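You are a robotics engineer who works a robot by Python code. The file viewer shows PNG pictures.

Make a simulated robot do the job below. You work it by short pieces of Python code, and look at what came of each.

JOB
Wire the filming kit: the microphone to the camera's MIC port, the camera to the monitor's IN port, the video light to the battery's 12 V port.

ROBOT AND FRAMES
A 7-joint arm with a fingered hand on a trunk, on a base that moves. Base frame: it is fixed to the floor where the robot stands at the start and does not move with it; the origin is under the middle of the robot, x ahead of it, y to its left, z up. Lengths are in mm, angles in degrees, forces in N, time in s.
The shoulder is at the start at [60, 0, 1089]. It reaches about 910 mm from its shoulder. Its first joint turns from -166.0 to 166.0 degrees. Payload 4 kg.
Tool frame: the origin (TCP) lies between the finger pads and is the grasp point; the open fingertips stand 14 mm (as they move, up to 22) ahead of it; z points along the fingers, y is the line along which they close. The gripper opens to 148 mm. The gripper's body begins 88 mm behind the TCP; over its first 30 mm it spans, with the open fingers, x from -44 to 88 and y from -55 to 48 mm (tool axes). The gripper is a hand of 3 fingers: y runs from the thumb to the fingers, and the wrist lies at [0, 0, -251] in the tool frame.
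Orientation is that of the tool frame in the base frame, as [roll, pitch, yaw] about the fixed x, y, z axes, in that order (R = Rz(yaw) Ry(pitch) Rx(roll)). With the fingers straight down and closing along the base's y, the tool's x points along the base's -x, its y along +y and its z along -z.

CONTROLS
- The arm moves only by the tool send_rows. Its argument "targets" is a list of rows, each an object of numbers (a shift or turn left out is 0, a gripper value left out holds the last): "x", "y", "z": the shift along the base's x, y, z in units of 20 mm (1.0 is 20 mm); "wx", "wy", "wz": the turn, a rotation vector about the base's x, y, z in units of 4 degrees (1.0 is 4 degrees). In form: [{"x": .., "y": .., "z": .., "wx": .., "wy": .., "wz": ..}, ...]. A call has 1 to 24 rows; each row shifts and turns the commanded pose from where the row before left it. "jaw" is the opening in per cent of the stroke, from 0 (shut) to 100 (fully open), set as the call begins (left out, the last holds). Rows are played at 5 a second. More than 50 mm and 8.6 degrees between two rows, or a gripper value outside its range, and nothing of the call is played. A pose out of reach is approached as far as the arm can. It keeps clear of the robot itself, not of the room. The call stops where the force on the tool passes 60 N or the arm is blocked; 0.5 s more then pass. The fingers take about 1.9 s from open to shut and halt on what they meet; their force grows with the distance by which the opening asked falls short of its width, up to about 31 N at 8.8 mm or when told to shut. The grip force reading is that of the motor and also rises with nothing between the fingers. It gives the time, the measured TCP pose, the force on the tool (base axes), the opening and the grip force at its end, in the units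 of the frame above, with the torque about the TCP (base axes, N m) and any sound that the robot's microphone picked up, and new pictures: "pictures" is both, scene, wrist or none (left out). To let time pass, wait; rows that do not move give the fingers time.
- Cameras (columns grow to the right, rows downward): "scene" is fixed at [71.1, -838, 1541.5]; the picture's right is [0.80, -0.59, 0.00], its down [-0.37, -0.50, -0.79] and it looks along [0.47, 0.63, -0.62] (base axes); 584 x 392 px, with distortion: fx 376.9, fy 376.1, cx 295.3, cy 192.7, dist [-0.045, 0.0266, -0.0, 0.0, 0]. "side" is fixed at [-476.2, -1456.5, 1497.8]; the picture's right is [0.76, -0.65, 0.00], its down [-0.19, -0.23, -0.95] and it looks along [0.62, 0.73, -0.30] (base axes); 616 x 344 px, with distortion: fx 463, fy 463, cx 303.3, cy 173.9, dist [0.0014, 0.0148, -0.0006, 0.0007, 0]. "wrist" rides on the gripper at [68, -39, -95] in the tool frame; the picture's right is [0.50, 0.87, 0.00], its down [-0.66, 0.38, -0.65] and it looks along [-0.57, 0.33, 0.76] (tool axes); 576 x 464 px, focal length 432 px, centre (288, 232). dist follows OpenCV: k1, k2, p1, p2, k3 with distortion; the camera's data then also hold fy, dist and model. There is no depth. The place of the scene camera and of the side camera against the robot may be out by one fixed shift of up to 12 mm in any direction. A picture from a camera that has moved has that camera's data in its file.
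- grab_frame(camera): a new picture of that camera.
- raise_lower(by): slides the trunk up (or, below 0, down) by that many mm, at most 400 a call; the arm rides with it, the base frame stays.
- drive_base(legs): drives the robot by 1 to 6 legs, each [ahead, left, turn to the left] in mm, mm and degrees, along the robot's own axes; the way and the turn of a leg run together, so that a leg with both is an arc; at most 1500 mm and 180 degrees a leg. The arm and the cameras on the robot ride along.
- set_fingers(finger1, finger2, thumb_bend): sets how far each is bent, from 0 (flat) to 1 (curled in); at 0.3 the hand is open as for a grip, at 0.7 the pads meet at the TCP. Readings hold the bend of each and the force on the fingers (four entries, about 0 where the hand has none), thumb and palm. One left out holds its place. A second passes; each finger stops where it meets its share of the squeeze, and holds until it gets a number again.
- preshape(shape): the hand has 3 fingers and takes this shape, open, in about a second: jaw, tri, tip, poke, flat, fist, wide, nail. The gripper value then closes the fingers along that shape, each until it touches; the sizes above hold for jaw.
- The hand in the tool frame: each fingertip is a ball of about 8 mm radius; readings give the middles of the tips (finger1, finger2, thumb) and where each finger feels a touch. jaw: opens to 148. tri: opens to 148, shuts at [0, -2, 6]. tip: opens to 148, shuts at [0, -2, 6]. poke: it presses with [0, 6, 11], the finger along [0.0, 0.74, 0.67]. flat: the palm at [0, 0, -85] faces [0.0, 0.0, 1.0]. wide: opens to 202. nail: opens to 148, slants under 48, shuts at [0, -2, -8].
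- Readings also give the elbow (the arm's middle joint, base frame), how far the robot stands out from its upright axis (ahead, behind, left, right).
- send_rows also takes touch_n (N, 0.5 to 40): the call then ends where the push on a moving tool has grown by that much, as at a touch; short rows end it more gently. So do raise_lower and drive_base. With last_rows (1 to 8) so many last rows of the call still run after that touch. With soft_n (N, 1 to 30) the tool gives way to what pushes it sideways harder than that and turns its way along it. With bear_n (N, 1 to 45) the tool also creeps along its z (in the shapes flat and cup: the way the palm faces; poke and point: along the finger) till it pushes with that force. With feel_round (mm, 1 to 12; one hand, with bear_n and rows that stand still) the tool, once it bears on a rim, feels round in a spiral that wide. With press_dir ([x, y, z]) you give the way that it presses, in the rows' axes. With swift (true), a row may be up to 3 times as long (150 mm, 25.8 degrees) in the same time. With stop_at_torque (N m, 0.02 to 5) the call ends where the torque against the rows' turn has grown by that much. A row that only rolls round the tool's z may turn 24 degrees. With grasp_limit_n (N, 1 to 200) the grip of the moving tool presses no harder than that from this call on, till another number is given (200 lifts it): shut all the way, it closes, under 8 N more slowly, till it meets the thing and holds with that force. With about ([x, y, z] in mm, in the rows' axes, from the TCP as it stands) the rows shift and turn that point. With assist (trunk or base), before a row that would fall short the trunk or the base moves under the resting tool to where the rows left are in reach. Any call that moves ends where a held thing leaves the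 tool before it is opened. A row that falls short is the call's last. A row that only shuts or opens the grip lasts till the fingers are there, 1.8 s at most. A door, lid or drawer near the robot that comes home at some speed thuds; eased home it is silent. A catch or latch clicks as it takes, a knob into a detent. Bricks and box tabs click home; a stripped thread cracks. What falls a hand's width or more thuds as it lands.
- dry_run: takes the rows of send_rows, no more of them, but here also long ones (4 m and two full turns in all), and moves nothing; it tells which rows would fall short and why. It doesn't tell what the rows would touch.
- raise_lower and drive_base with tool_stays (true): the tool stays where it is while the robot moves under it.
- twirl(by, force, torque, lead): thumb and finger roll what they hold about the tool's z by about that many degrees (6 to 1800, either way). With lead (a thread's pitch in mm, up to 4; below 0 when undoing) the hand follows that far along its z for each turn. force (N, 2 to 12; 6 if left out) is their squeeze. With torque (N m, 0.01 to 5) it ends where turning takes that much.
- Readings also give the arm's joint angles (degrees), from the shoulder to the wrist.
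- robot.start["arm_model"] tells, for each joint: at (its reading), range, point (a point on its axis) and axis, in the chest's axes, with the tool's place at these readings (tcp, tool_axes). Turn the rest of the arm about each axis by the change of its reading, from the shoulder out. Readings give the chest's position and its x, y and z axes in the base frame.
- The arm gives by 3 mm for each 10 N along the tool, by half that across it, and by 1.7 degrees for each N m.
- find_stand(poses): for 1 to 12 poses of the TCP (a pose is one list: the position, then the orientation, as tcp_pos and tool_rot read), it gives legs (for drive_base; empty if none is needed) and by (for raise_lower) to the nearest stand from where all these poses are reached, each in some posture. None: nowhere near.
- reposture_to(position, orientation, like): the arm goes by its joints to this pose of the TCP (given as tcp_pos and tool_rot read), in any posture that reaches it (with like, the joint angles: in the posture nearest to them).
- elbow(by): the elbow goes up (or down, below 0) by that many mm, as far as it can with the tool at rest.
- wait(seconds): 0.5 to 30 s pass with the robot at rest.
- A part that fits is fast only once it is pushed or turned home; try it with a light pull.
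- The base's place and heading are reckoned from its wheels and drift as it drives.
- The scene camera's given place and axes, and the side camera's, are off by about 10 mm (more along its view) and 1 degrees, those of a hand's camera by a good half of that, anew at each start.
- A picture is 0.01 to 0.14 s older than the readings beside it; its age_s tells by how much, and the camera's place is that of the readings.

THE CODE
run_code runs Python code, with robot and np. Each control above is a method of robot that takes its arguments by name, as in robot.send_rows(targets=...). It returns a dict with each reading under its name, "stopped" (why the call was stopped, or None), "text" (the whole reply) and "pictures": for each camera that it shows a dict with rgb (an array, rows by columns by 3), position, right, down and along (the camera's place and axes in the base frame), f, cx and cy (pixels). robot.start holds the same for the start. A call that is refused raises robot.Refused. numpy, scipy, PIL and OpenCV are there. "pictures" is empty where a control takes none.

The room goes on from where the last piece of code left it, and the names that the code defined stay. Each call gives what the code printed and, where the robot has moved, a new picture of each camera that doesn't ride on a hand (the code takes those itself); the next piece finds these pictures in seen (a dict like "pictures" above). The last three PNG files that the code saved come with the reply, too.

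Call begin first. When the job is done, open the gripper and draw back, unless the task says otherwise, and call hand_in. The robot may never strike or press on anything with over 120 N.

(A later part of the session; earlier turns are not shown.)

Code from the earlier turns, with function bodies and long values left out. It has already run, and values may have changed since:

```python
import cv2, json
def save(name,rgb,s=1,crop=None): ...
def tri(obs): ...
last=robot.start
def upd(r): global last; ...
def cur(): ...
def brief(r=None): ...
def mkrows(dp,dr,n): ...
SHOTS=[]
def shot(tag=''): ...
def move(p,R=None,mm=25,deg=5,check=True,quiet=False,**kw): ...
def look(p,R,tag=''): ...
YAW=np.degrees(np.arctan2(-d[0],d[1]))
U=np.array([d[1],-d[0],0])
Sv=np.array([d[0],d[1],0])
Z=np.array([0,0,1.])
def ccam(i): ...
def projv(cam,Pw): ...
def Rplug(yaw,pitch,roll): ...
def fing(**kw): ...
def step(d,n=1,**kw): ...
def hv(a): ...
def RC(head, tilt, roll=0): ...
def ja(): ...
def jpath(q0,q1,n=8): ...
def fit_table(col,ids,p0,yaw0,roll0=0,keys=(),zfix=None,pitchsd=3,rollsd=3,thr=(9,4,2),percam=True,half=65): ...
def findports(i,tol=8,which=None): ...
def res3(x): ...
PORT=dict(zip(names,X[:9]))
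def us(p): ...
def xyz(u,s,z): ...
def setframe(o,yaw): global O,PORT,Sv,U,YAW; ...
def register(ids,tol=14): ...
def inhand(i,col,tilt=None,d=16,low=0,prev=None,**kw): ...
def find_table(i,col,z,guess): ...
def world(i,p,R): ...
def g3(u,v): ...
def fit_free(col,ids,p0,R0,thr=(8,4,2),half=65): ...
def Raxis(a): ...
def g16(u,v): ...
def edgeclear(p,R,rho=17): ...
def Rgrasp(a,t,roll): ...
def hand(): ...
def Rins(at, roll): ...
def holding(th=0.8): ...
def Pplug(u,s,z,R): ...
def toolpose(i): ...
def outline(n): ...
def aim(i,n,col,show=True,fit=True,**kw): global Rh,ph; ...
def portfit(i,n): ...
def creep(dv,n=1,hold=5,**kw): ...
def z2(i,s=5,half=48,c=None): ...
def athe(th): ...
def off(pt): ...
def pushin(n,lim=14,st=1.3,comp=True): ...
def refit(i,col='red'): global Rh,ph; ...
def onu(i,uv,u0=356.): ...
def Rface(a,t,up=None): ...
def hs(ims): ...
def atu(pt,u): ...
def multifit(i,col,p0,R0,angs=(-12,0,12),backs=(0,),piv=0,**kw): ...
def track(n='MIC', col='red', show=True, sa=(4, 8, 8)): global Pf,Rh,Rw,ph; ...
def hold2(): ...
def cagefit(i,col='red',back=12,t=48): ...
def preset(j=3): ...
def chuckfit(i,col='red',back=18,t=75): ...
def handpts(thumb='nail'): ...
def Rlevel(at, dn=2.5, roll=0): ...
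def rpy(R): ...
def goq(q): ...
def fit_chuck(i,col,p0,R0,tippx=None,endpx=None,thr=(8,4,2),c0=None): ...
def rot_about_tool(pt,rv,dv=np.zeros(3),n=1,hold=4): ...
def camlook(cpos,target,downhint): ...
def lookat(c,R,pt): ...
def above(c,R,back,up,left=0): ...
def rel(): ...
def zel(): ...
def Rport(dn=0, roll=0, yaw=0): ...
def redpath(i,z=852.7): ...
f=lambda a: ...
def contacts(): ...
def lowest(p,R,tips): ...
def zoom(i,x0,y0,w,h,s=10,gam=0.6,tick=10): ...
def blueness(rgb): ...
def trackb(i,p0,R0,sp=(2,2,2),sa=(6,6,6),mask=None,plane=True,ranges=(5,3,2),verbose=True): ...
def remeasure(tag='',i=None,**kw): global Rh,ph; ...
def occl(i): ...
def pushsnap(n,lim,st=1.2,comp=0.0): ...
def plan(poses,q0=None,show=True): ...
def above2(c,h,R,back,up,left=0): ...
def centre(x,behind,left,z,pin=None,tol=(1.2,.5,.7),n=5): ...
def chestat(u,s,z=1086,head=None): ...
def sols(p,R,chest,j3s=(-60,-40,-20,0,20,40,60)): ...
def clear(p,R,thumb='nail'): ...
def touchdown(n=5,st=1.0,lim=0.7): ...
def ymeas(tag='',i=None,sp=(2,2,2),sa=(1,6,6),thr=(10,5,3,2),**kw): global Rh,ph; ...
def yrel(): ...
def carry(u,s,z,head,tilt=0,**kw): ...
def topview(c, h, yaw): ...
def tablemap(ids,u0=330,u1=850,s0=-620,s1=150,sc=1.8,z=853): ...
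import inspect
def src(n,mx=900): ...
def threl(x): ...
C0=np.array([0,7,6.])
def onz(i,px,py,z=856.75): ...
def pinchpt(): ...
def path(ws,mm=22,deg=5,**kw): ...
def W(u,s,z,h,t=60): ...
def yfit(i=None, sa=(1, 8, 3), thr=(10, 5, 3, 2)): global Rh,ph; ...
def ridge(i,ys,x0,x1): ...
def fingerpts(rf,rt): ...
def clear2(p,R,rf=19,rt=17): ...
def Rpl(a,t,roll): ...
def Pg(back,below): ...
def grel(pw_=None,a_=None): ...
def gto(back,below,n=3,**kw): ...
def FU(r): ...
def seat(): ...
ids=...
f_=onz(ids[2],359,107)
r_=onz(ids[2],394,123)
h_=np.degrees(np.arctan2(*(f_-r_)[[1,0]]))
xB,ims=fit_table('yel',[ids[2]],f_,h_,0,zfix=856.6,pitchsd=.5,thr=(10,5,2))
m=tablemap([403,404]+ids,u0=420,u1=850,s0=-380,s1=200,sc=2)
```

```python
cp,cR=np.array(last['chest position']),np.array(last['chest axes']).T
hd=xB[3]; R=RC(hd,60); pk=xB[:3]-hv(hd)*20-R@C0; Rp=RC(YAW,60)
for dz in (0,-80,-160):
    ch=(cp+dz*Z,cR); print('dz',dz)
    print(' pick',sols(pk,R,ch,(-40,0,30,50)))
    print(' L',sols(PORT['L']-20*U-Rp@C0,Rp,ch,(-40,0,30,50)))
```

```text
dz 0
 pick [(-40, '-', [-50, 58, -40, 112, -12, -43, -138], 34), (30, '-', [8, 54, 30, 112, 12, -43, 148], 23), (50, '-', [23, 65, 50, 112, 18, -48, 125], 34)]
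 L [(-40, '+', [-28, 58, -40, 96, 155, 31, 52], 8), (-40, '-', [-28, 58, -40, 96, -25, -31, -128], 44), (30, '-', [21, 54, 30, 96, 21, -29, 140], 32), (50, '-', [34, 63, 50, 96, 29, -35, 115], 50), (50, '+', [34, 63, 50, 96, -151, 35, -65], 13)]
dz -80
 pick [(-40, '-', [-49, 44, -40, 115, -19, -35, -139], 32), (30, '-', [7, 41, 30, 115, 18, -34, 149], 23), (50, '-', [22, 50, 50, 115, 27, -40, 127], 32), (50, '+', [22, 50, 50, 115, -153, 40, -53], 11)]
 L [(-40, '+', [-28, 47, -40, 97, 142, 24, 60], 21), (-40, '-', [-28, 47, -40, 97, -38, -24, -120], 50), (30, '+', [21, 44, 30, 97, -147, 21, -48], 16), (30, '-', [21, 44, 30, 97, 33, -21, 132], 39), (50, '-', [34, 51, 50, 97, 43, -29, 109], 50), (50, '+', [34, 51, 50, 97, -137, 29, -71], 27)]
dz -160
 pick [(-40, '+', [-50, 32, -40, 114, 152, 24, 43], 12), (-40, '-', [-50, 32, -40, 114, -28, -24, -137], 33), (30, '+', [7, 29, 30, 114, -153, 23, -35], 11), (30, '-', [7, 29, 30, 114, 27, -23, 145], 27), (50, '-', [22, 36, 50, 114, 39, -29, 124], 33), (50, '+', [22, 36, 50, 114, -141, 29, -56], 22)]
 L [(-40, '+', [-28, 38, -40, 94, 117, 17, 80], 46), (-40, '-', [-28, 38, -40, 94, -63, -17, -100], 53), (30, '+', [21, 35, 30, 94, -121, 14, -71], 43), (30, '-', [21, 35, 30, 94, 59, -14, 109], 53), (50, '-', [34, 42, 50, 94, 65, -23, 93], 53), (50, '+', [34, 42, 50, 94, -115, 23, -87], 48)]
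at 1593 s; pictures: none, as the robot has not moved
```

```python
qs=plan([(pk+Z*85-hv(hd)*10,R,-40)]); goq(qs[0])
fing(finger1=0.58,finger2=0.58,thumb_bend=0.58); fing(finger1=0.62,finger2=0.62,thumb_bend=0.65); upd(robot.wait(seconds=.5)); hand()
move(pk+Z*45-hv(hd+90)*15,R,mm=10,touch_n=3); upd(robot.wait(seconds=.5)); i1=shot('B')
move(pk+Z*20,R,mm=6,touch_n=3); upd(robot.wait(seconds=.5)); i2=shot('B')
xB,ims=fit_table('yel',[i1,i2],xB[:3],hd,0,zfix=856.4,pitchsd=1,thr=(14,8,4,2)); threl(xB); ja()
save('a.png',hs(ims)); save('b.png',SHOTS[i2]['cam']['rgb'],2)
```

```text
[ -50.   42.  -40.  117.  -18.  -35. -141.] err 0.0 elbow [ 270.   -5. 1318.]
    [665.   4. 996.] face 133 th tip, table 122 f0 tip, wall 401 f1 kn, screwdriver 251 f0 kn
    [681.   4. 973.] face 118 th tip, table 99 f0 tip, wall 405 f1 kn, screwdriver 232 f0 kn
    [691.   1. 950.] face 110 th tip, table 76 f0 tip, wall 413 f1 kn, screwdriver 214 f0 kn
t 1594.2 p [653.9, -216.0, 950.7] rot [-119.8, 0.1, -92.4] F [0.0, -0.1, -0.2] T [0.0, 0.01, 0.02] w 33.5 g 0.1 stop None
J [-51.0, 43.0, -41.6, 117.1, -19.1, -35.5, -139.3] elbow [ 268.47   -1.92 1313.67]
bend [0.57, 0.57, 0.56] tips [[28.7, 16.2, 5.6], [-27.9, 16.0, 5.8], [0.1, -32.0, 5.7]] ff [0.0, 0.1, 0.0, 0.0, 0.0, 0.0] g 0.0 F [-0.1, 0.4, 0.2] None
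bend [0.62, 0.62, 0.65] tips [[20.0, 11.5, 5.7], [-20.4, 12.1, 6.0], [-0.4, -16.8, 5.7]] ff [0.0, 0.0, 0.0, 0.0, 0.1, 0.0] g 0.1 F [0.0, -0.1, 1.1] None
tips [[20.0, 11.5, 5.7], [-20.4, 12.1, 6.0], [-0.4, -16.8, 5.7]] ff [0.0, 0.0, 0.0, 0.0, 0.0, 0.0] touch None
t 1598.7 p [663.4, -231.6, 911.5] rot [-120.2, -0.3, -92.4] F [0.1, 0.5, 0.2] T [-0.02, -0.01, -0.01] w 19.5 g 0.1 stop None
t 1600.9 p [666.4, -214.6, 883.7] rot [-119.8, 0.1, -92.3] F [0.3, 0.1, -0.3] T [-0.01, 0.01, 0.03] w 19.5 g 0.0 stop None
yel p [ 686.44 -217.44  856.37] us [722.29   9.8  856.24] ypr [-2.04  0.55 -0.52] {} med 0.17 n 272
  ahead,left,z: f1 (-21.1 -18.0 870.9) f2 (-20.9 22.5 870.3) th (-6.9 2.3 895.4)
J [-49.2, 54.5, -39.3, 113.1, -13.0, -41.3, -139.0] elbow [ 300.87   25.49 1257.97]
at 1601 s; pictures: scene, side, a.png, b.png
```

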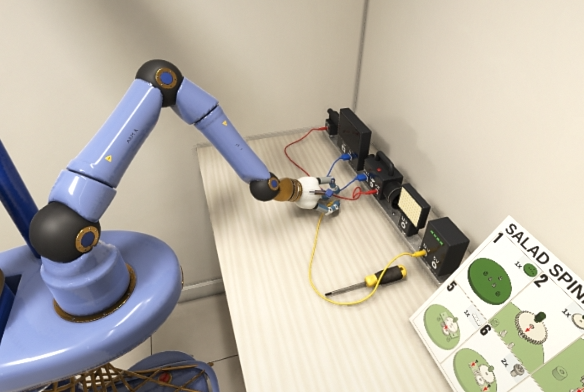

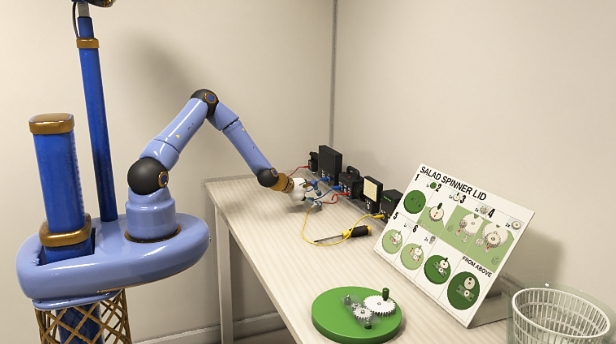

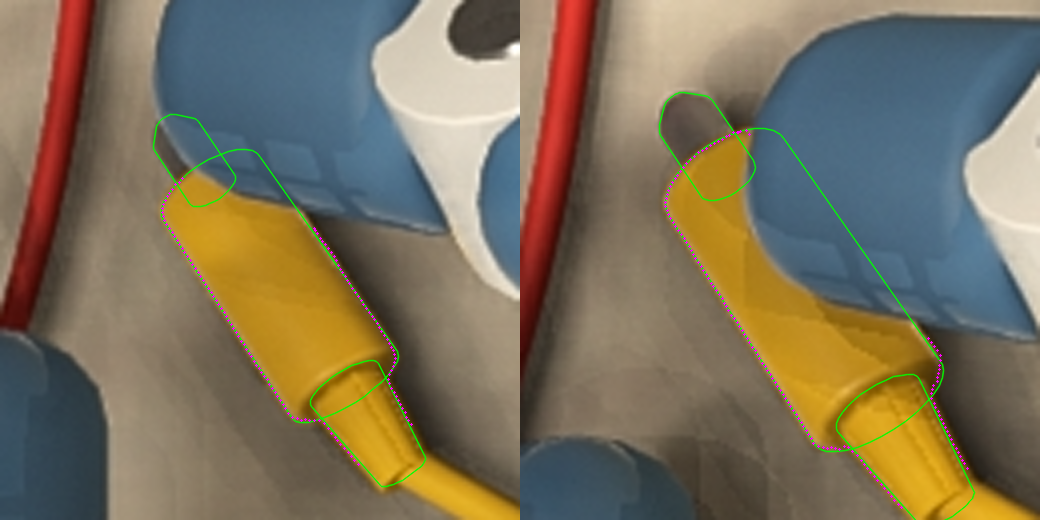

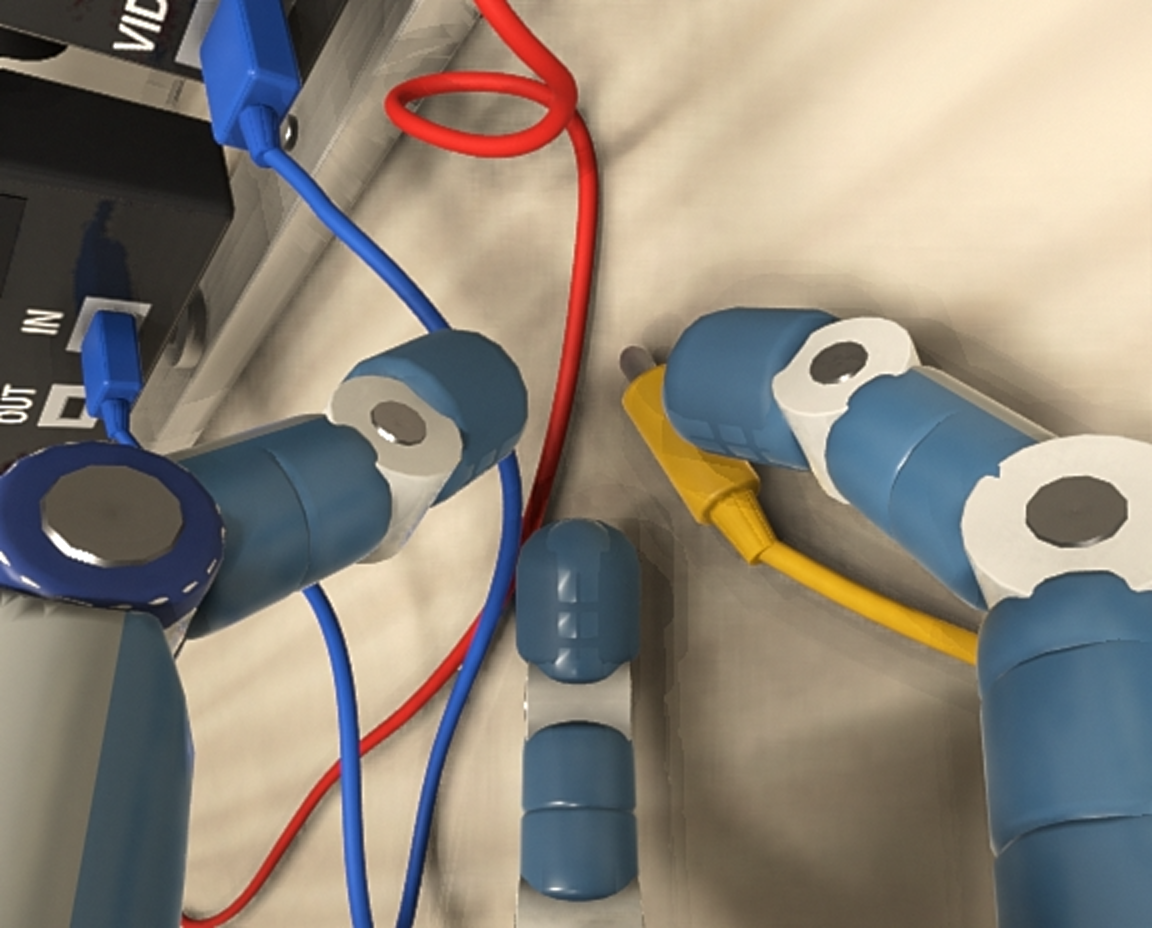

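```python
ims=[]
for i in (403,405,406,402):
    c=ccam(i); im=c['rgb'].copy()
    for z in (925,990):
        for s in (-240,-115):
            q=projv(c,xyz(825.4,s,z))[0]; cv2.circle(im,tuple(int(v) for v in q),2,(255,0,0),-1)
    ims.append(im)
save('a.png',np.vstack([hs(ims[:2]),hs(ims[2:])]))
```

```text
at 1601 s; pictures: a.png
```

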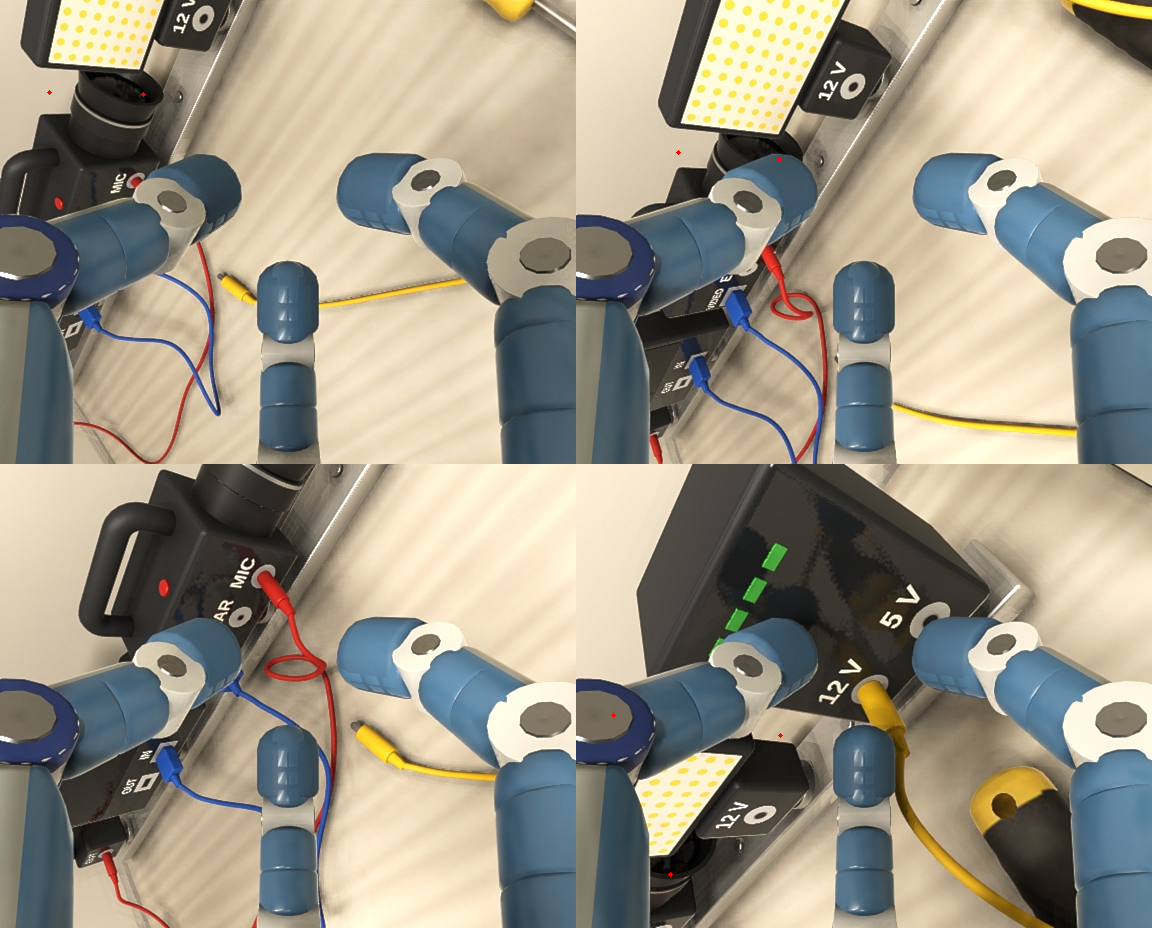

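```python
for ob in ([(403,139,69),(405,202,133),(402,93,392)],[(403,47,65),(405,104,126)]):
    t=tri([(ccam(i),x,y) for i,x,y in ob]); print(us(t[0]),t[1])
hd=xB[3]
centre(xB,22,0,866,pin=pinchpt(),tol=(1.5,.7,1.5),n=3)
fing(finger1=0.648,finger2=0.648); upd(robot.wait(seconds=.5)); hand()
centre(xB,21,0,861,pin=pinchpt(),tol=(1.5,.7,1.2),n=3); threl(xB)
step(-Z*6,6,touch_n=1.5); threl(xB); hand()
r=upd(robot.send_rows(targets=[{}]*7,bear_n=10,press_dir=[0,0,-1])); brief(); hand(); threl(xB)
p,R=cur(); zt=np.mean([(p+R@c)[2] for c in last['touch'][:2] if c]); print('table',zt)
i=shot('P'); xb,ims=fit_table('yel',[i],xB[:3],hd,0,zfix=zt+5.9,pitchsd=.5,thr=(14,8,4,2)); threl(xb)
save('a.png',hs([ims[0],zoom(i,190,130,200,170,s=3,gam=.8,tick=50)]))
```

```text
[ 828.01 -133.03  932.74] [[1.0, 0.2], [0.4, 0.5], [-1.4, -1.0]]
[ 829.92 -129.51  991.67] [[0.4, 0.6], [-0.3, -0.6]]
  err fwd,left,up [-0.99 -2.25 -4.55]
  err fwd,left,up [ 0.93 -0.08 -0.55]
bend [0.64, 0.64, 0.65] tips [[16.5, 8.9, 6.1], [-16.6, 9.4, 5.6], [-0.4, -16.8, 5.7]] ff [0.0, 0.0, 0.0, 0.1, 0.0, 0.0] g 0.0 F [0.1, -0.7, 0.4] None
tips [[16.5, 8.9, 6.1], [-16.6, 9.4, 5.6], [-0.4, -16.8, 5.7]] ff [0.1, 0.1, 0.0, 0.1, 0.0, 0.0] touch None
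  err fwd,left,up [ 0.61  0.08 -7.95]
  err fwd,left,up [1.17 1.3  0.45]
  err fwd,left,up [ 0.84 -0.61  1.05]
  ahead,left,z: f1 (-21.6 -15.9 860.0) f2 (-22.1 17.2 859.9) th (-9.1 0.9 882.5)
t 1607.8 p [666.5, -216.9, 869.9] rot [-119.8, 0.1, -92.3] F [0.6, 0.6, 2.5] T [-0.05, -0.02, 0.0] w 16.4 g 1.6 stop stopped in row 5: the force on the tool changed by as much as was asked; the commanded pose now lies on the row's line, as far along as the tool got
  ahead,left,z: f1 (-20.0 -16.8 858.4) f2 (-19.6 14.9 858.4) th (-6.6 0.2 881.6)
tips [[16.7, 10.0, 5.7], [-15.0, 9.9, 6.0], [-0.4, -16.8, 5.7]] ff [1.9, 1.2, 0.0, 0.0, 0.1, 0.0] touch [[18.9, 16.9, 10.9], [-17.4, 17.4, 10.7], None]
t 1609.7 p [664.5, -216.8, 868.4] rot [-119.8, 0.1, -92.3] F [0.5, 0.2, 11.4] T [0.02, 0.13, -0.04] w 15.5 g 5.6 stop None
tips [[16.6, 7.3, 5.9], [-12.5, 9.3, 6.0], [-0.4, -16.8, 5.7]] ff [5.9, 5.5, 0.0, 0.1, 0.0, 0.0] touch [[30.9, 24.4, -3.3], [-26.6, 23.9, -4.1], None]
  ahead,left,z: f1 (-20.5 -16.7 859.1) f2 (-21.3 12.4 857.4) th (-8.6 0.2 880.1)
table 849.2785446189193
yel p [ 685.89 -218.46  855.72] us [722.09   8.67 855.59] ypr [-1.5   0.15  1.55] {} med 0.29 n 150
  ahead,left,z: f1 (-20.2 -15.5 859.1) f2 (-20.7 13.6 857.4) th (-8.1 1.3 880.1)
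at 1610 s; pictures: scene, side, a.png
```

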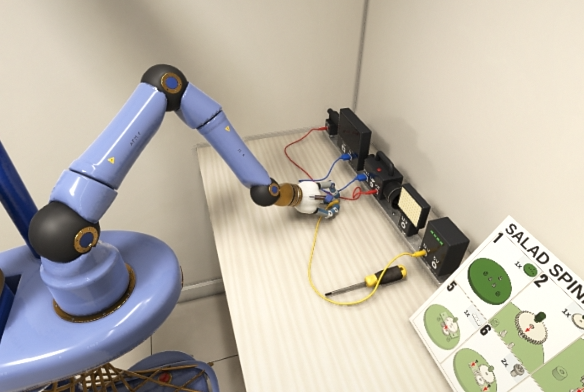

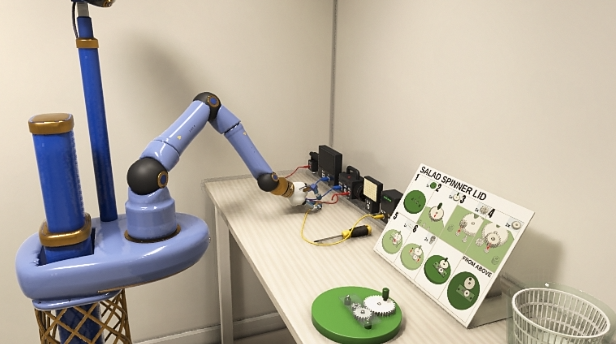

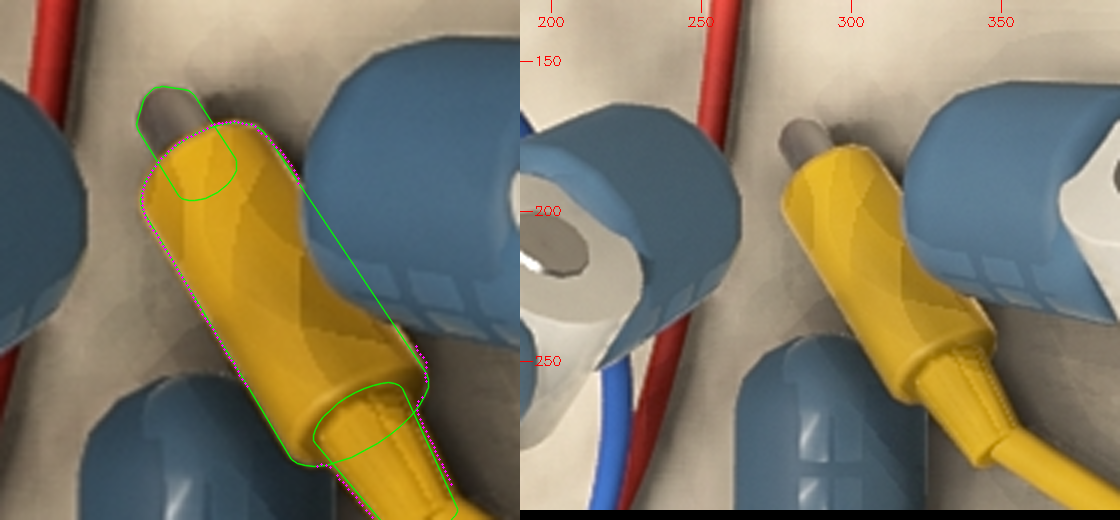

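```python
p,R=cur()
r=upd(robot.send_rows(targets=mkrows(np.zeros(3),hv(hd+90)*2.2,2)+[{}]*4,about=(R@pinchpt()).tolist(),bear_n=10,press_dir=[0,0,-1])); brief(); hand(); threl(xb)
i=shot('P'); xb,ims=fit_table('yel',[i],xb[:3],hd,0,zfix=855.6,pitchsd=.5,thr=(8,4,2)); threl(xb)
p,R=toolpose(i); ph=R.T@(xb[:3]-p); Rh=R.T@Rplug(xb[3],0,0); yrel()
WB=[(720,5,885,hd,58),(715,-60,905,-10,58),(755,-168,910,YAW,58),(780,-176,904,YAW,58)]
rows=path([W(*w) for w in WB],mm=20); print(len(rows),robot.dry_run(targets=rows)['text'][:200])
```

```text
t 1611.3 p [667.0, -217.4, 869.4] rot [-121.8, 0.2, -92.1] F [2.1, -1.3, 10.8] T [-0.03, -0.04, 0.0] w 16.3 g 4.9 stop None
tips [[16.1, 10.5, 6.3], [-12.0, 10.4, 4.8], [-0.4, -16.8, 5.7]] ff [5.7, 4.3, 0.0, 0.0, 0.0, 0.1] touch [[18.8, 17.0, 11.6], [-15.4, 18.1, 10.3], None]
  ahead,left,z: f1 (-19.3 -15.5 857.1) f2 (-20.2 12.6 858.1) th (-5.2 0.8 880.7)
yel p [ 686.02 -219.9   855.65] us [722.66   7.33 855.52] ypr [-1.48  0.12  1.07] {} med 0.22 n 150
  ahead,left,z: f1 (-19.4 -14.0 857.1) f2 (-20.3 14.1 858.1) th (-5.4 2.2 880.7)
  t 58.1 ax -0.6 | pinch 19.2 behind, plug is -2.7 to thumb side, x off -0.3 | world head -1.5 pitch down -0.1 front [721.91   7.49 854.83]
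14 every row is in reach
fingertips at the last pose, as now bent (base frame): [[660.0, -419.0, 904.0], [668.0, -392.0, 904.0], [679.0, -408.0, 927.0]]
at 1611 s; pictures: scene, side
```

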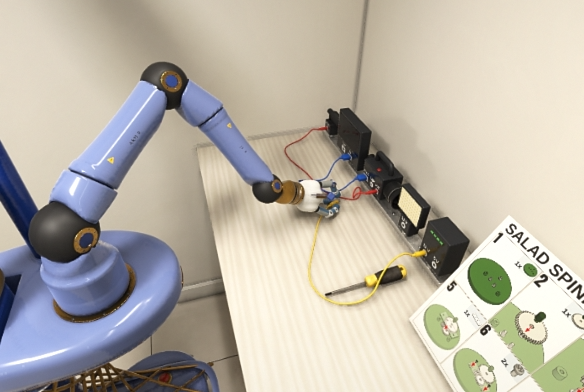

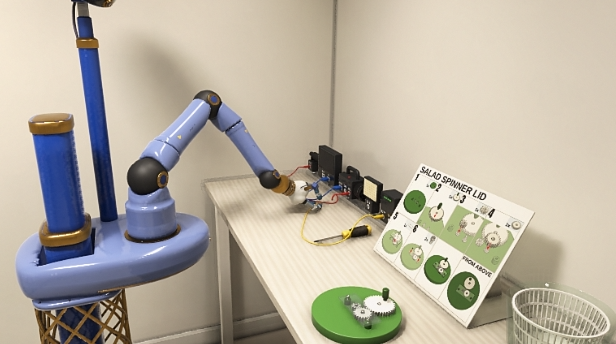

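```python
fing(finger1=0.694,finger2=0.694); t0=last['time']
upd(robot.send_rows(targets=[{}]*2+mkrows(Z*14,np.zeros(3),3)+[{}]*1)); brief(); hand()
i=yfit(); im0=zoom(i,190,130,200,170,s=3,gam=.8,tick=50)
m=pinchpt()-ph; a_=Rh[:,0]; upv=np.cross(a_,[1,0,0]); drop=m@upv/np.linalg.norm(upv); print('drop',drop)
im=im0
if holding(4) and abs(drop)<5.3:
    rows=path([W(*w) for w in WB],mm=20); upd(robot.send_rows(targets=rows)); brief(); hand(); assert holding(2)
    i=yfit(); R=Rins(Rh[:,0],0)
    upd(robot.send_rows(targets=path([(Pplug(803,-176.2,899.8,R),R)],mm=8,deg=3)+[{}]*2)); brief(); hand()
    i=yfit(); d,im=aim(i,'L','yel',fit=False); print('held for',last['time']-t0); ja()
save('a.png',im); save('b.png',im0)
```

```text
bend [0.68, 0.67, 0.65] tips [[11.1, 1.2, 7.3], [-11.0, 6.9, 6.5], [-0.4, -16.8, 5.7]] ff [2.1, 6.6, 0.1, 0.0, 0.1, 0.0] g 4.5 F [2.1, -0.7, 4.3] None
t 1614.0 p [665.0, -215.3, 881.1] rot [-122.3, 0.3, -92.1] F [0.3, 0.3, -0.4] T [-0.01, 0.01, 0.02] w 0.4 g 0.1 stop None
tips [[4.7, -3.5, 6.0], [-9.3, 3.6, 5.9], [-0.4, -16.8, 5.7]] ff [0.1, 0.0, 0.0, 0.0, 0.0, 0.0] touch None
n 0 med 0.14  t 58.2 ax 0.6 | pinch 13.4 behind, plug is -11.3 to thumb side, x off 0.0 | world head -2.6 pitch down 0.5 front [718.26  12.34 866.38]
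drop -11.266819111107573
at 1614 s; pictures: scene, side, a.png, b.png
```

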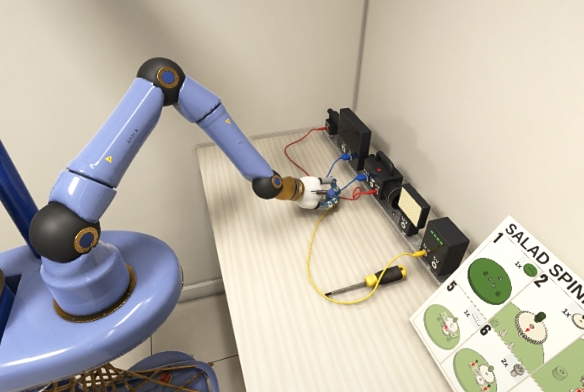

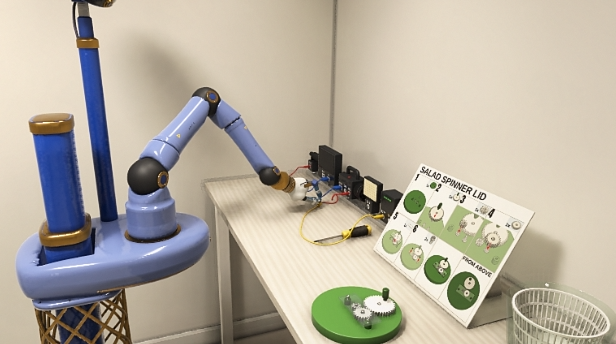

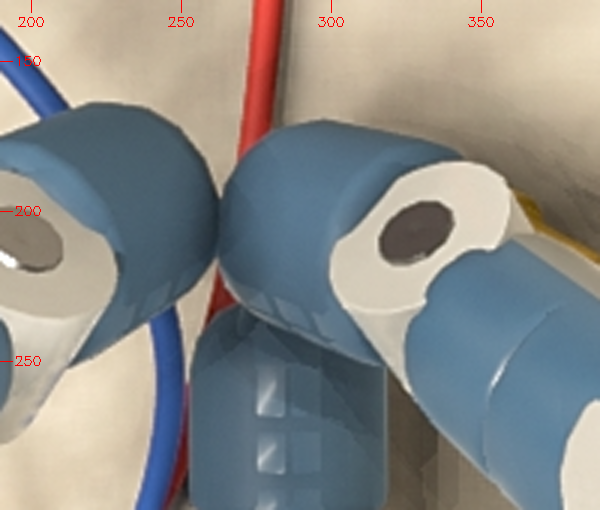

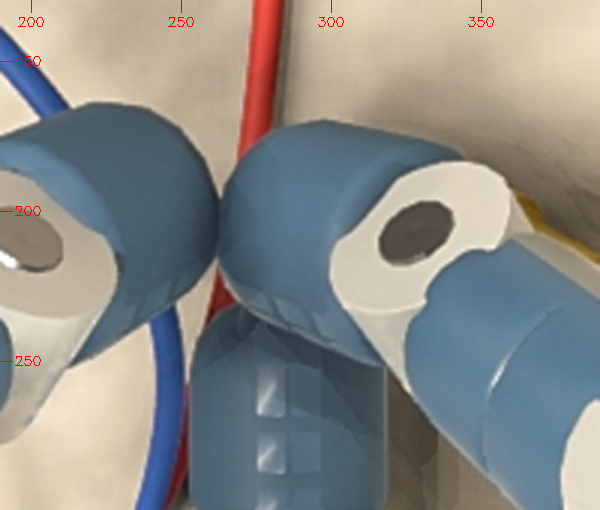

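```python
step(Z*15,3); fing(finger1=0.58,finger2=0.58,thumb_bend=0.58)
step(Z*15,3); upd(robot.wait(seconds=.5)); i1=shot('B'); hand()
save('a.png',SHOTS[i1]['cam']['rgb'],2)
```

```text
t 1615.0 p [666.3, -215.3, 895.1] rot [-122.3, 0.3, -92.1] F [-0.6, -1.5, 0.2] T [-0.01, -0.01, 0.02] w 0.4 g 0.1 stop None
bend [0.58, 0.57, 0.57] tips [[26.6, 15.2, 6.8], [-27.6, 16.2, 6.1], [0.2, -31.8, 6.3]] ff [0.1, 0.0, 0.1, 0.0, 0.1, 0.0] g 0.1 F [0.7, -0.1, -0.5] None
t 1617.2 p [664.8, -216.2, 911.2] rot [-122.3, 0.3, -92.1] F [0.1, 0.7, 0.0] T [0.03, -0.03, -0.01] w 40.4 g 0.0 stop None
tips [[28.3, 16.0, 5.6], [-27.6, 16.2, 6.1], [0.2, -31.8, 6.3]] ff [0.1, 0.1, 0.1, 0.0, 0.0, 0.0] touch None
at 1618 s; pictures: scene, side, a.png
```

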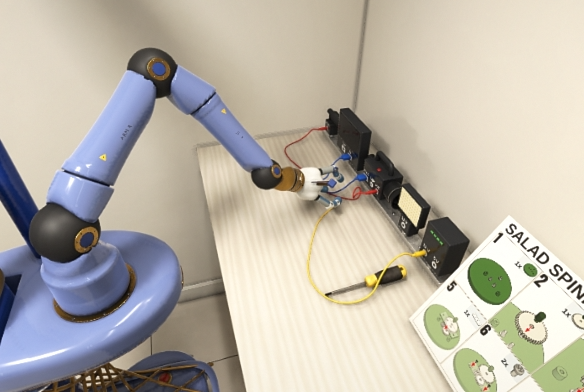

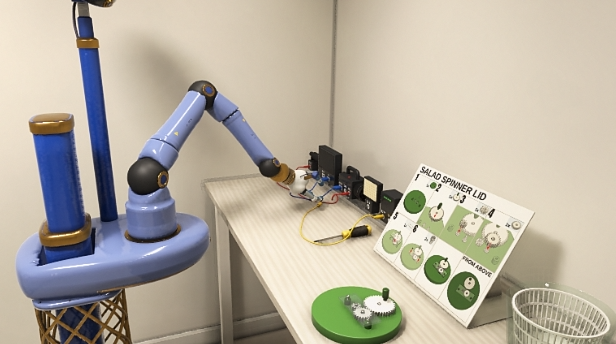

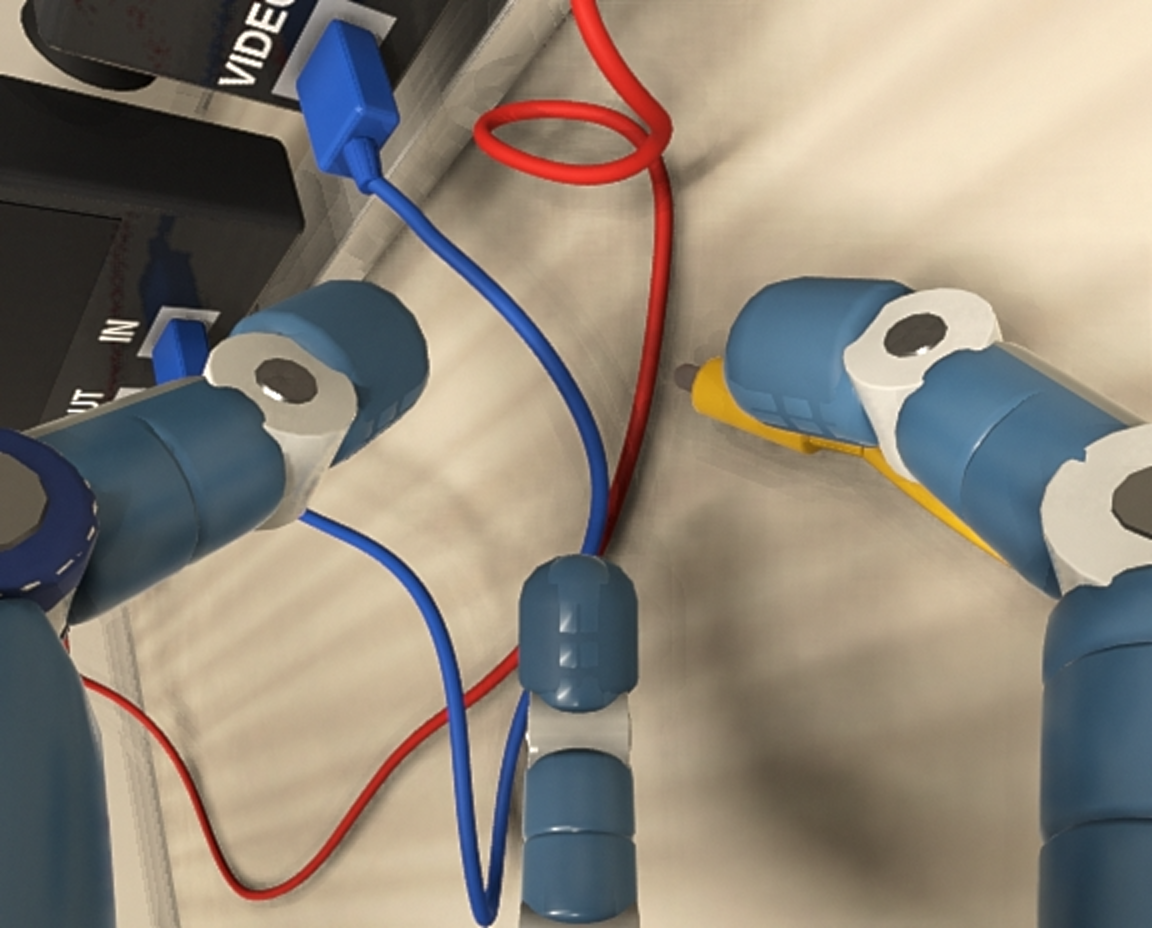

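```python
move(cur()[0]-Sv*35+Z*12-U*5,None,mm=10,touch_n=3); upd(robot.wait(seconds=.5)); i2=shot('B')
f_=onz(i1,353,191); r_=onz(i1,432,222); h_=np.degrees(np.arctan2(*(f_-r_)[[1,0]])); print(us(f_),h_)
xB,ims=fit_table('yel',[i1,i2],f_,h_,0,zfix=856.3,pitchsd=1,thr=(16,8,4,2))
hd=xB[3]; R=RC(hd,57); pk=xB[:3]-hv(hd)*31-R@C0
print(sols(pk,R,None,(-60,-40,-20,0)))
save('a.png',hs(ims)); save('b.png',SHOTS[i2]['cam']['rgb'],2)
```

```text
t 1619.6 p [649.7, -248.8, 923.8] rot [-122.3, 0.3, -92.1] F [0.1, 0.4, 0.4] T [-0.03, 0.02, -0.01] w 40.4 g 0.0 stop None
[726.96  14.98 856.62] 25.90099628748208
yel p [ 692.03 -213.54  855.99] us [726.4   15.24 855.86] ypr [27.12 -0.12 -1.65] {} med 0.25 n 242
[(-60, '+', [-45, 73, -60, 103, 137, 77, 60], 26), (-60, '-', [-45, 73, -60, 103, -43, -77, -120], 38), (-40, '+', [-32, 60, -40, 103, 128, 63, 47], 36), (-40, '-', [-32, 60, -40, 103, -52, -63, -133], 39), (-20, '+', [-18, 52, -20, 103, 122, 51, 37], 42), (-20, '-', [-18, 52, -20, 103, -58, -51, -143], 29), (0, '+', [-2, 50, 0, 103, 118, 40, 28], 44), (0, '-', [-2, 50, 0, 103, -62, -40, -152], 20)]
at 1620 s; pictures: scene, side, a.png, b.png
```

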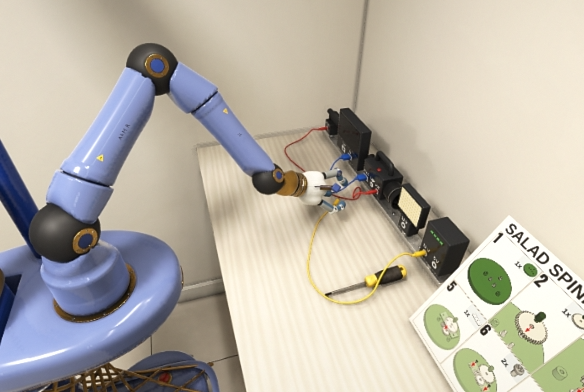

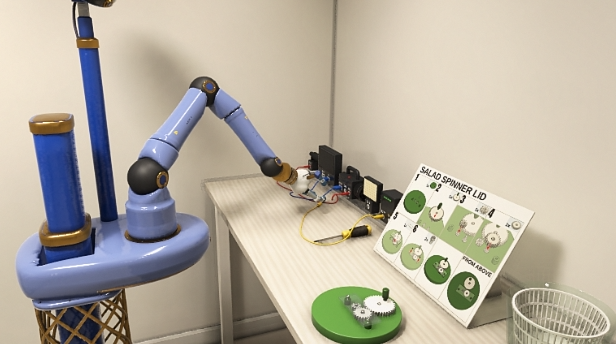

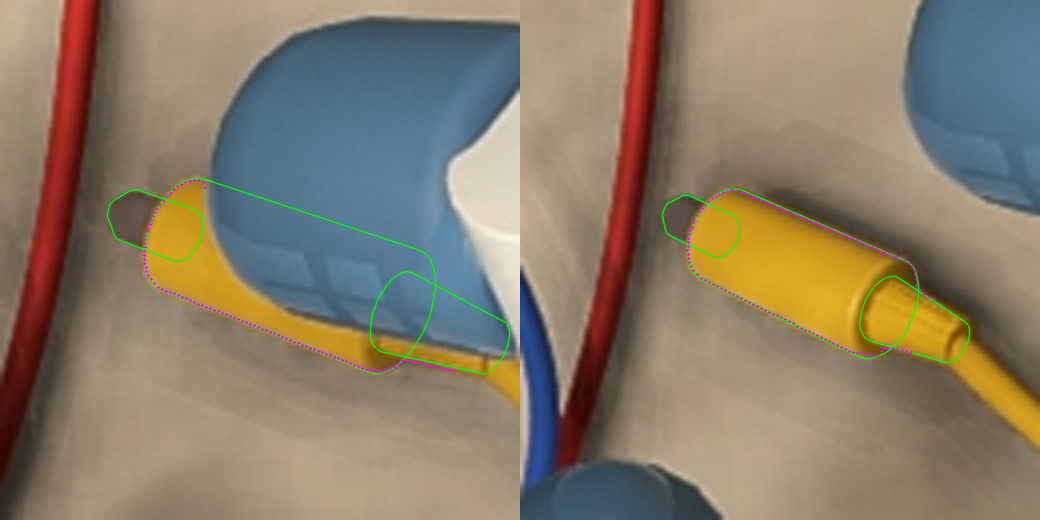

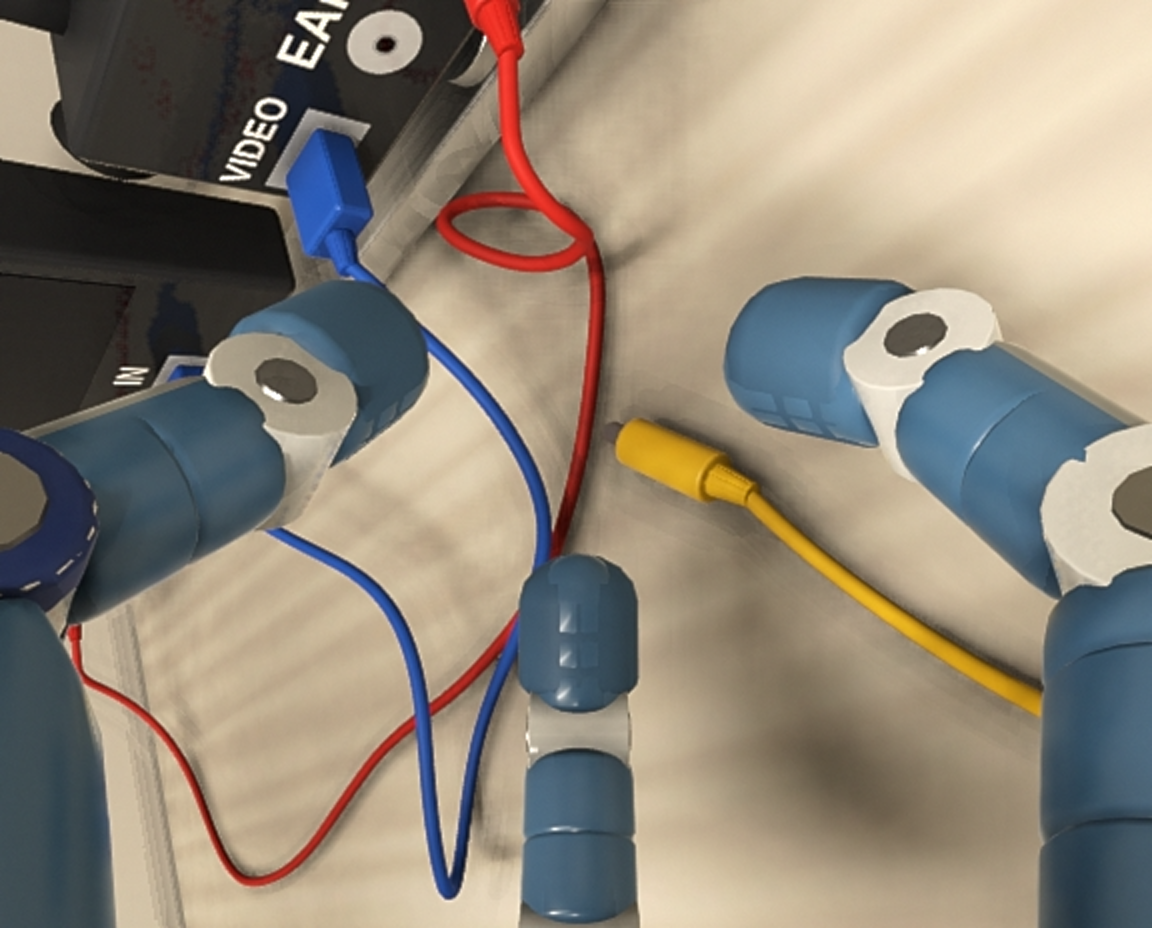

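```python
R=RC(hd,55); pk=xB[:3]-hv(hd)*33-R@C0
move(pk+Z*55,R,mm=12,deg=5,touch_n=3); ja()
fing(finger1=0.62,finger2=0.62,thumb_bend=0.65); fing(finger1=0.668,finger2=0.668); upd(robot.wait(seconds=.5)); hand()
move(pk+Z*20,R,mm=7,touch_n=3); upd(robot.wait(seconds=.5)); i3=shot('B')
xB,ims=fit_table('yel',[i2,i3],xB[:3],hd,0,zfix=856.0,pitchsd=1,thr=(10,5,2)); threl(xB)
centre(xB,33,0,862,pin=pinchpt(),tol=(1.2,.7,1.2),n=4); threl(xB); hand()
i=shot('B'); xb,ims=fit_table('yel',[i],xB[:3],hd,0,zfix=855.8,pitchsd=.5,thr=(10,5,2)); threl(xb)
save('a.png',hs([ims[0],zoom(i,190,110,200,170,s=3,gam=.8,tick=50)]))
```

```text
t 1622.5 p [662.7, -227.3, 919.3] rot [-125.0, -0.2, -63.1] F [0.6, -0.2, 0.4] T [0.02, -0.01, -0.01] w 40.4 g 0.1 stop None
J [-28.3, 47.9, -33.4, 103.8, -63.7, -53.1, -129.8] elbow [ 340.91  -65.89 1287.57]
bend [0.62, 0.62, 0.65] tips [[20.1, 10.7, 5.9], [-20.1, 10.9, 5.7], [0.3, -18.4, 5.3]] ff [0.0, 0.0, 0.0, 0.0, 0.0, 0.1] g 0.0 F [-0.2, -1.3, -0.6] None
bend [0.66, 0.66, 0.65] tips [[12.5, 7.1, 6.1], [-13.7, 7.7, 6.0], [0.1, -17.5, 5.9]] ff [0.0, 0.0, 0.1, 0.0, 0.1, 0.0] g 0.1 F [0.4, 0.3, 0.2] None
tips [[12.5, 7.1, 6.1], [-13.1, 7.7, 5.8], [0.1, -17.5, 5.9]] ff [0.1, 0.0, 0.0, 0.0, 0.1, 0.0] touch None
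t 1626.6 p [660.6, -230.5, 884.9] rot [-125.0, -0.2, -63.1] F [-0.3, -0.3, 0.3] T [0.0, 0.01, 0.01] w 13.3 g 0.0 stop None
yel p [ 691.94 -213.22  855.68] us [726.22  15.53 855.55] ypr [27.51  0.14  0.42] {} med 0.25 n 206
  ahead,left,z: f1 (-34.7 -13.3 875.5) f2 (-35.0 12.3 875.1) th (-20.6 -1.0 895.8)
  err fwd,left,up [  1.88   0.51 -13.32]
  err fwd,left,up [-0.33 -0.49  0.28]
  ahead,left,z: f1 (-32.5 -12.3 861.9) f2 (-32.8 13.3 861.5) th (-18.4 0.0 882.2)
tips [[12.5, 7.1, 6.1], [-13.1, 7.7, 5.8], [0.1, -17.5, 5.9]] ff [0.1, 0.0, 0.1, 0.0, 0.0, 0.0] touch None
yel p [ 691.95 -213.52  855.5 ] us [726.32  15.24 855.36] ypr [26.28 -0.07 -1.74] {} med 0.3 n 147
  ahead,left,z: f1 (-32.1 -12.7 861.9) f2 (-33.0 12.9 861.5) th (-18.3 -0.1 882.2)
at 1628 s; pictures: scene, side, a.png
```

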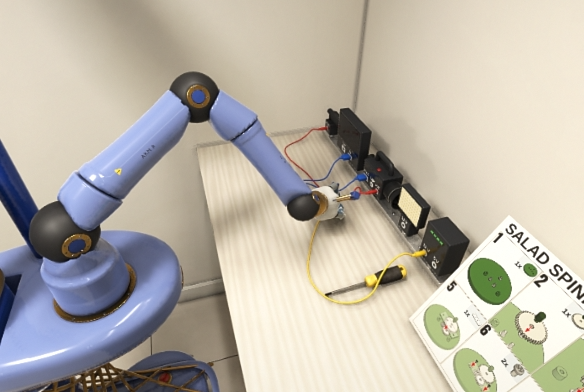

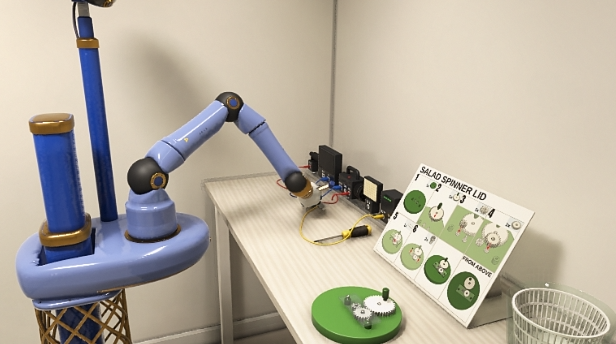

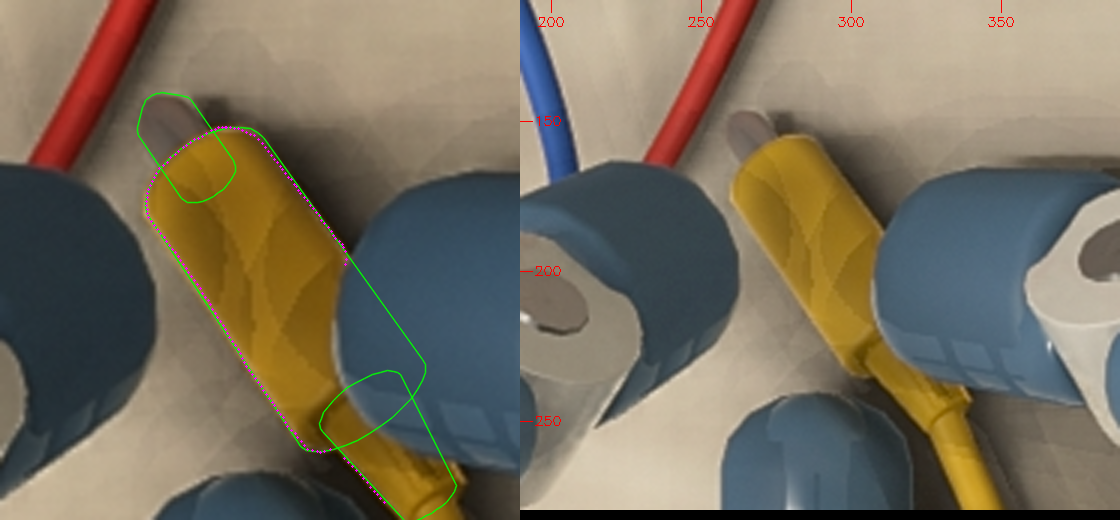

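```python
step(-Z*5+hv(hd)*1.0,5,touch_n=1.5); threl(xb)
r=upd(robot.send_rows(targets=[{}]*6,bear_n=5,press_dir=[0,0,-1])); brief(); hand(); threl(xb)
i=shot('B'); xb,ims=fit_table('yel',[i],xb[:3],hd,0,zfix=855.6,pitchsd=.5,thr=(10,5,2)); threl(xb)
p,R=toolpose(i); ph=R.T@(xb[:3]-p); Rh=R.T@Rplug(xb[3],0,0); yrel()
fing(finger1=0.702,finger2=0.702); t0=last['time']; upd(robot.wait(seconds=.5)); hand(); threl(xb)
i=yfit(); im0=zoom(i,190,110,200,170,s=3,gam=.8,tick=50); im1=im0*0
if holding(1.5):
    upd(robot.send_rows(targets=mkrows(Z*13,np.zeros(3),4)+[{}]*3)); brief(); hand()
    i=yfit(thr=(16,8,4,2)); im1=zoom(i,190,110,200,170,s=3,gam=.8,tick=50)
save('a.png',hs([im0,im1]))
```

```text
t 1630.2 p [663.6, -227.4, 868.7] rot [-124.8, -0.2, -63.1] F [-0.1, -0.1, 3.6] T [0.01, 0.01, 0.02] w 13.4 g 1.2 stop stopped in row 5: the force on the tool changed by as much as was asked; the commanded pose now lies on the row's line, as far along as the tool got
  ahead,left,z: f1 (-31.1 -12.3 858.9) f2 (-32.3 13.7 859.3) th (-16.7 0.2 879.7)
t 1631.7 p [663.4, -227.3, 868.5] rot [-124.7, -0.2, -63.1] F [-0.3, 0.0, 6.1] T [0.0, 0.04, 0.03] w 13.3 g 3.0 stop None
tips [[12.9, 5.9, 6.2], [-13.6, 8.0, 4.8], [0.1, -17.5, 5.9]] ff [2.4, 3.1, 0.0, 0.1, 0.0, 0.0] touch [[16.3, 13.7, 11.1], [-15.5, 14.8, 10.5], None]
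  ahead,left,z: f1 (-29.8 -12.6 860.2) f2 (-32.5 13.8 859.1) th (-16.9 0.4 879.5)
yel p [ 692.47 -213.9   855.55] us [726.93  15.04 855.42] ypr [26.45 -0.03 -1.12] {} med 0.3 n 150
  ahead,left,z: f1 (-30.2 -12.0 860.2) f2 (-32.7 14.5 859.1) th (-17.2 1.0 879.5)
  t 55.3 ax 0.5 | pinch 30.2 behind, plug is -4.7 to thumb side, x off 0.6 | world head 26.4 pitch down 0.0 front [725.62  14.66 854.84]
bend [0.67, 0.71, 0.65] tips [[11.2, 2.8, 8.5], [-5.4, 1.3, 7.2], [0.1, -17.5, 5.9]] ff [3.9, 3.9, 0.0, 0.1, 0.1, 0.0] g 3.7 F [-0.5, 0.7, 0.8] None
tips [[11.2, 2.8, 8.5], [-4.8, 0.7, 6.4], [0.1, -17.5, 5.9]] ff [3.8, 4.3, 0.0, 0.0, 0.1, 0.1] touch [[5.5, 4.4, 11.1], [-0.5, 2.8, 11.9], None]
  ahead,left,z: f1 (-26.7 -10.4 859.4) f2 (-27.4 5.6 862.2) th (-17.3 0.8 877.5)
n 143 med 0.20  t 50.0 ax 2.9 | pinch 31.6 behind, plug is -6.2 to thumb side, x off 0.0 | world head 24.3 pitch down -5.0 front [733.04  15.91 857.22]
t 1634.5 p [663.7, -227.3, 879.5] rot [-125.0, -0.2, -62.9] F [-0.5, -0.1, 0.1] T [0.02, 0.0, -0.01] w 8.9 g 4.2 stop None
tips [[11.6, 3.5, 8.6], [-4.8, 0.7, 6.4], [0.1, -17.5, 5.9]] ff [3.8, 4.3, 0.1, 0.0, 0.0, 0.1] touch [[6.6, 4.1, 10.9], [0.1, 3.6, 12.4], None]
n 143 med 0.25  t 55.6 ax -0.6 | pinch 33.9 behind, plug is -5.5 to thumb side, x off 0.1 | world head 27.7 pitch down 0.6 front [733.38  18.64 867.53]
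at 1635 s; pictures: scene, side, a.png
```

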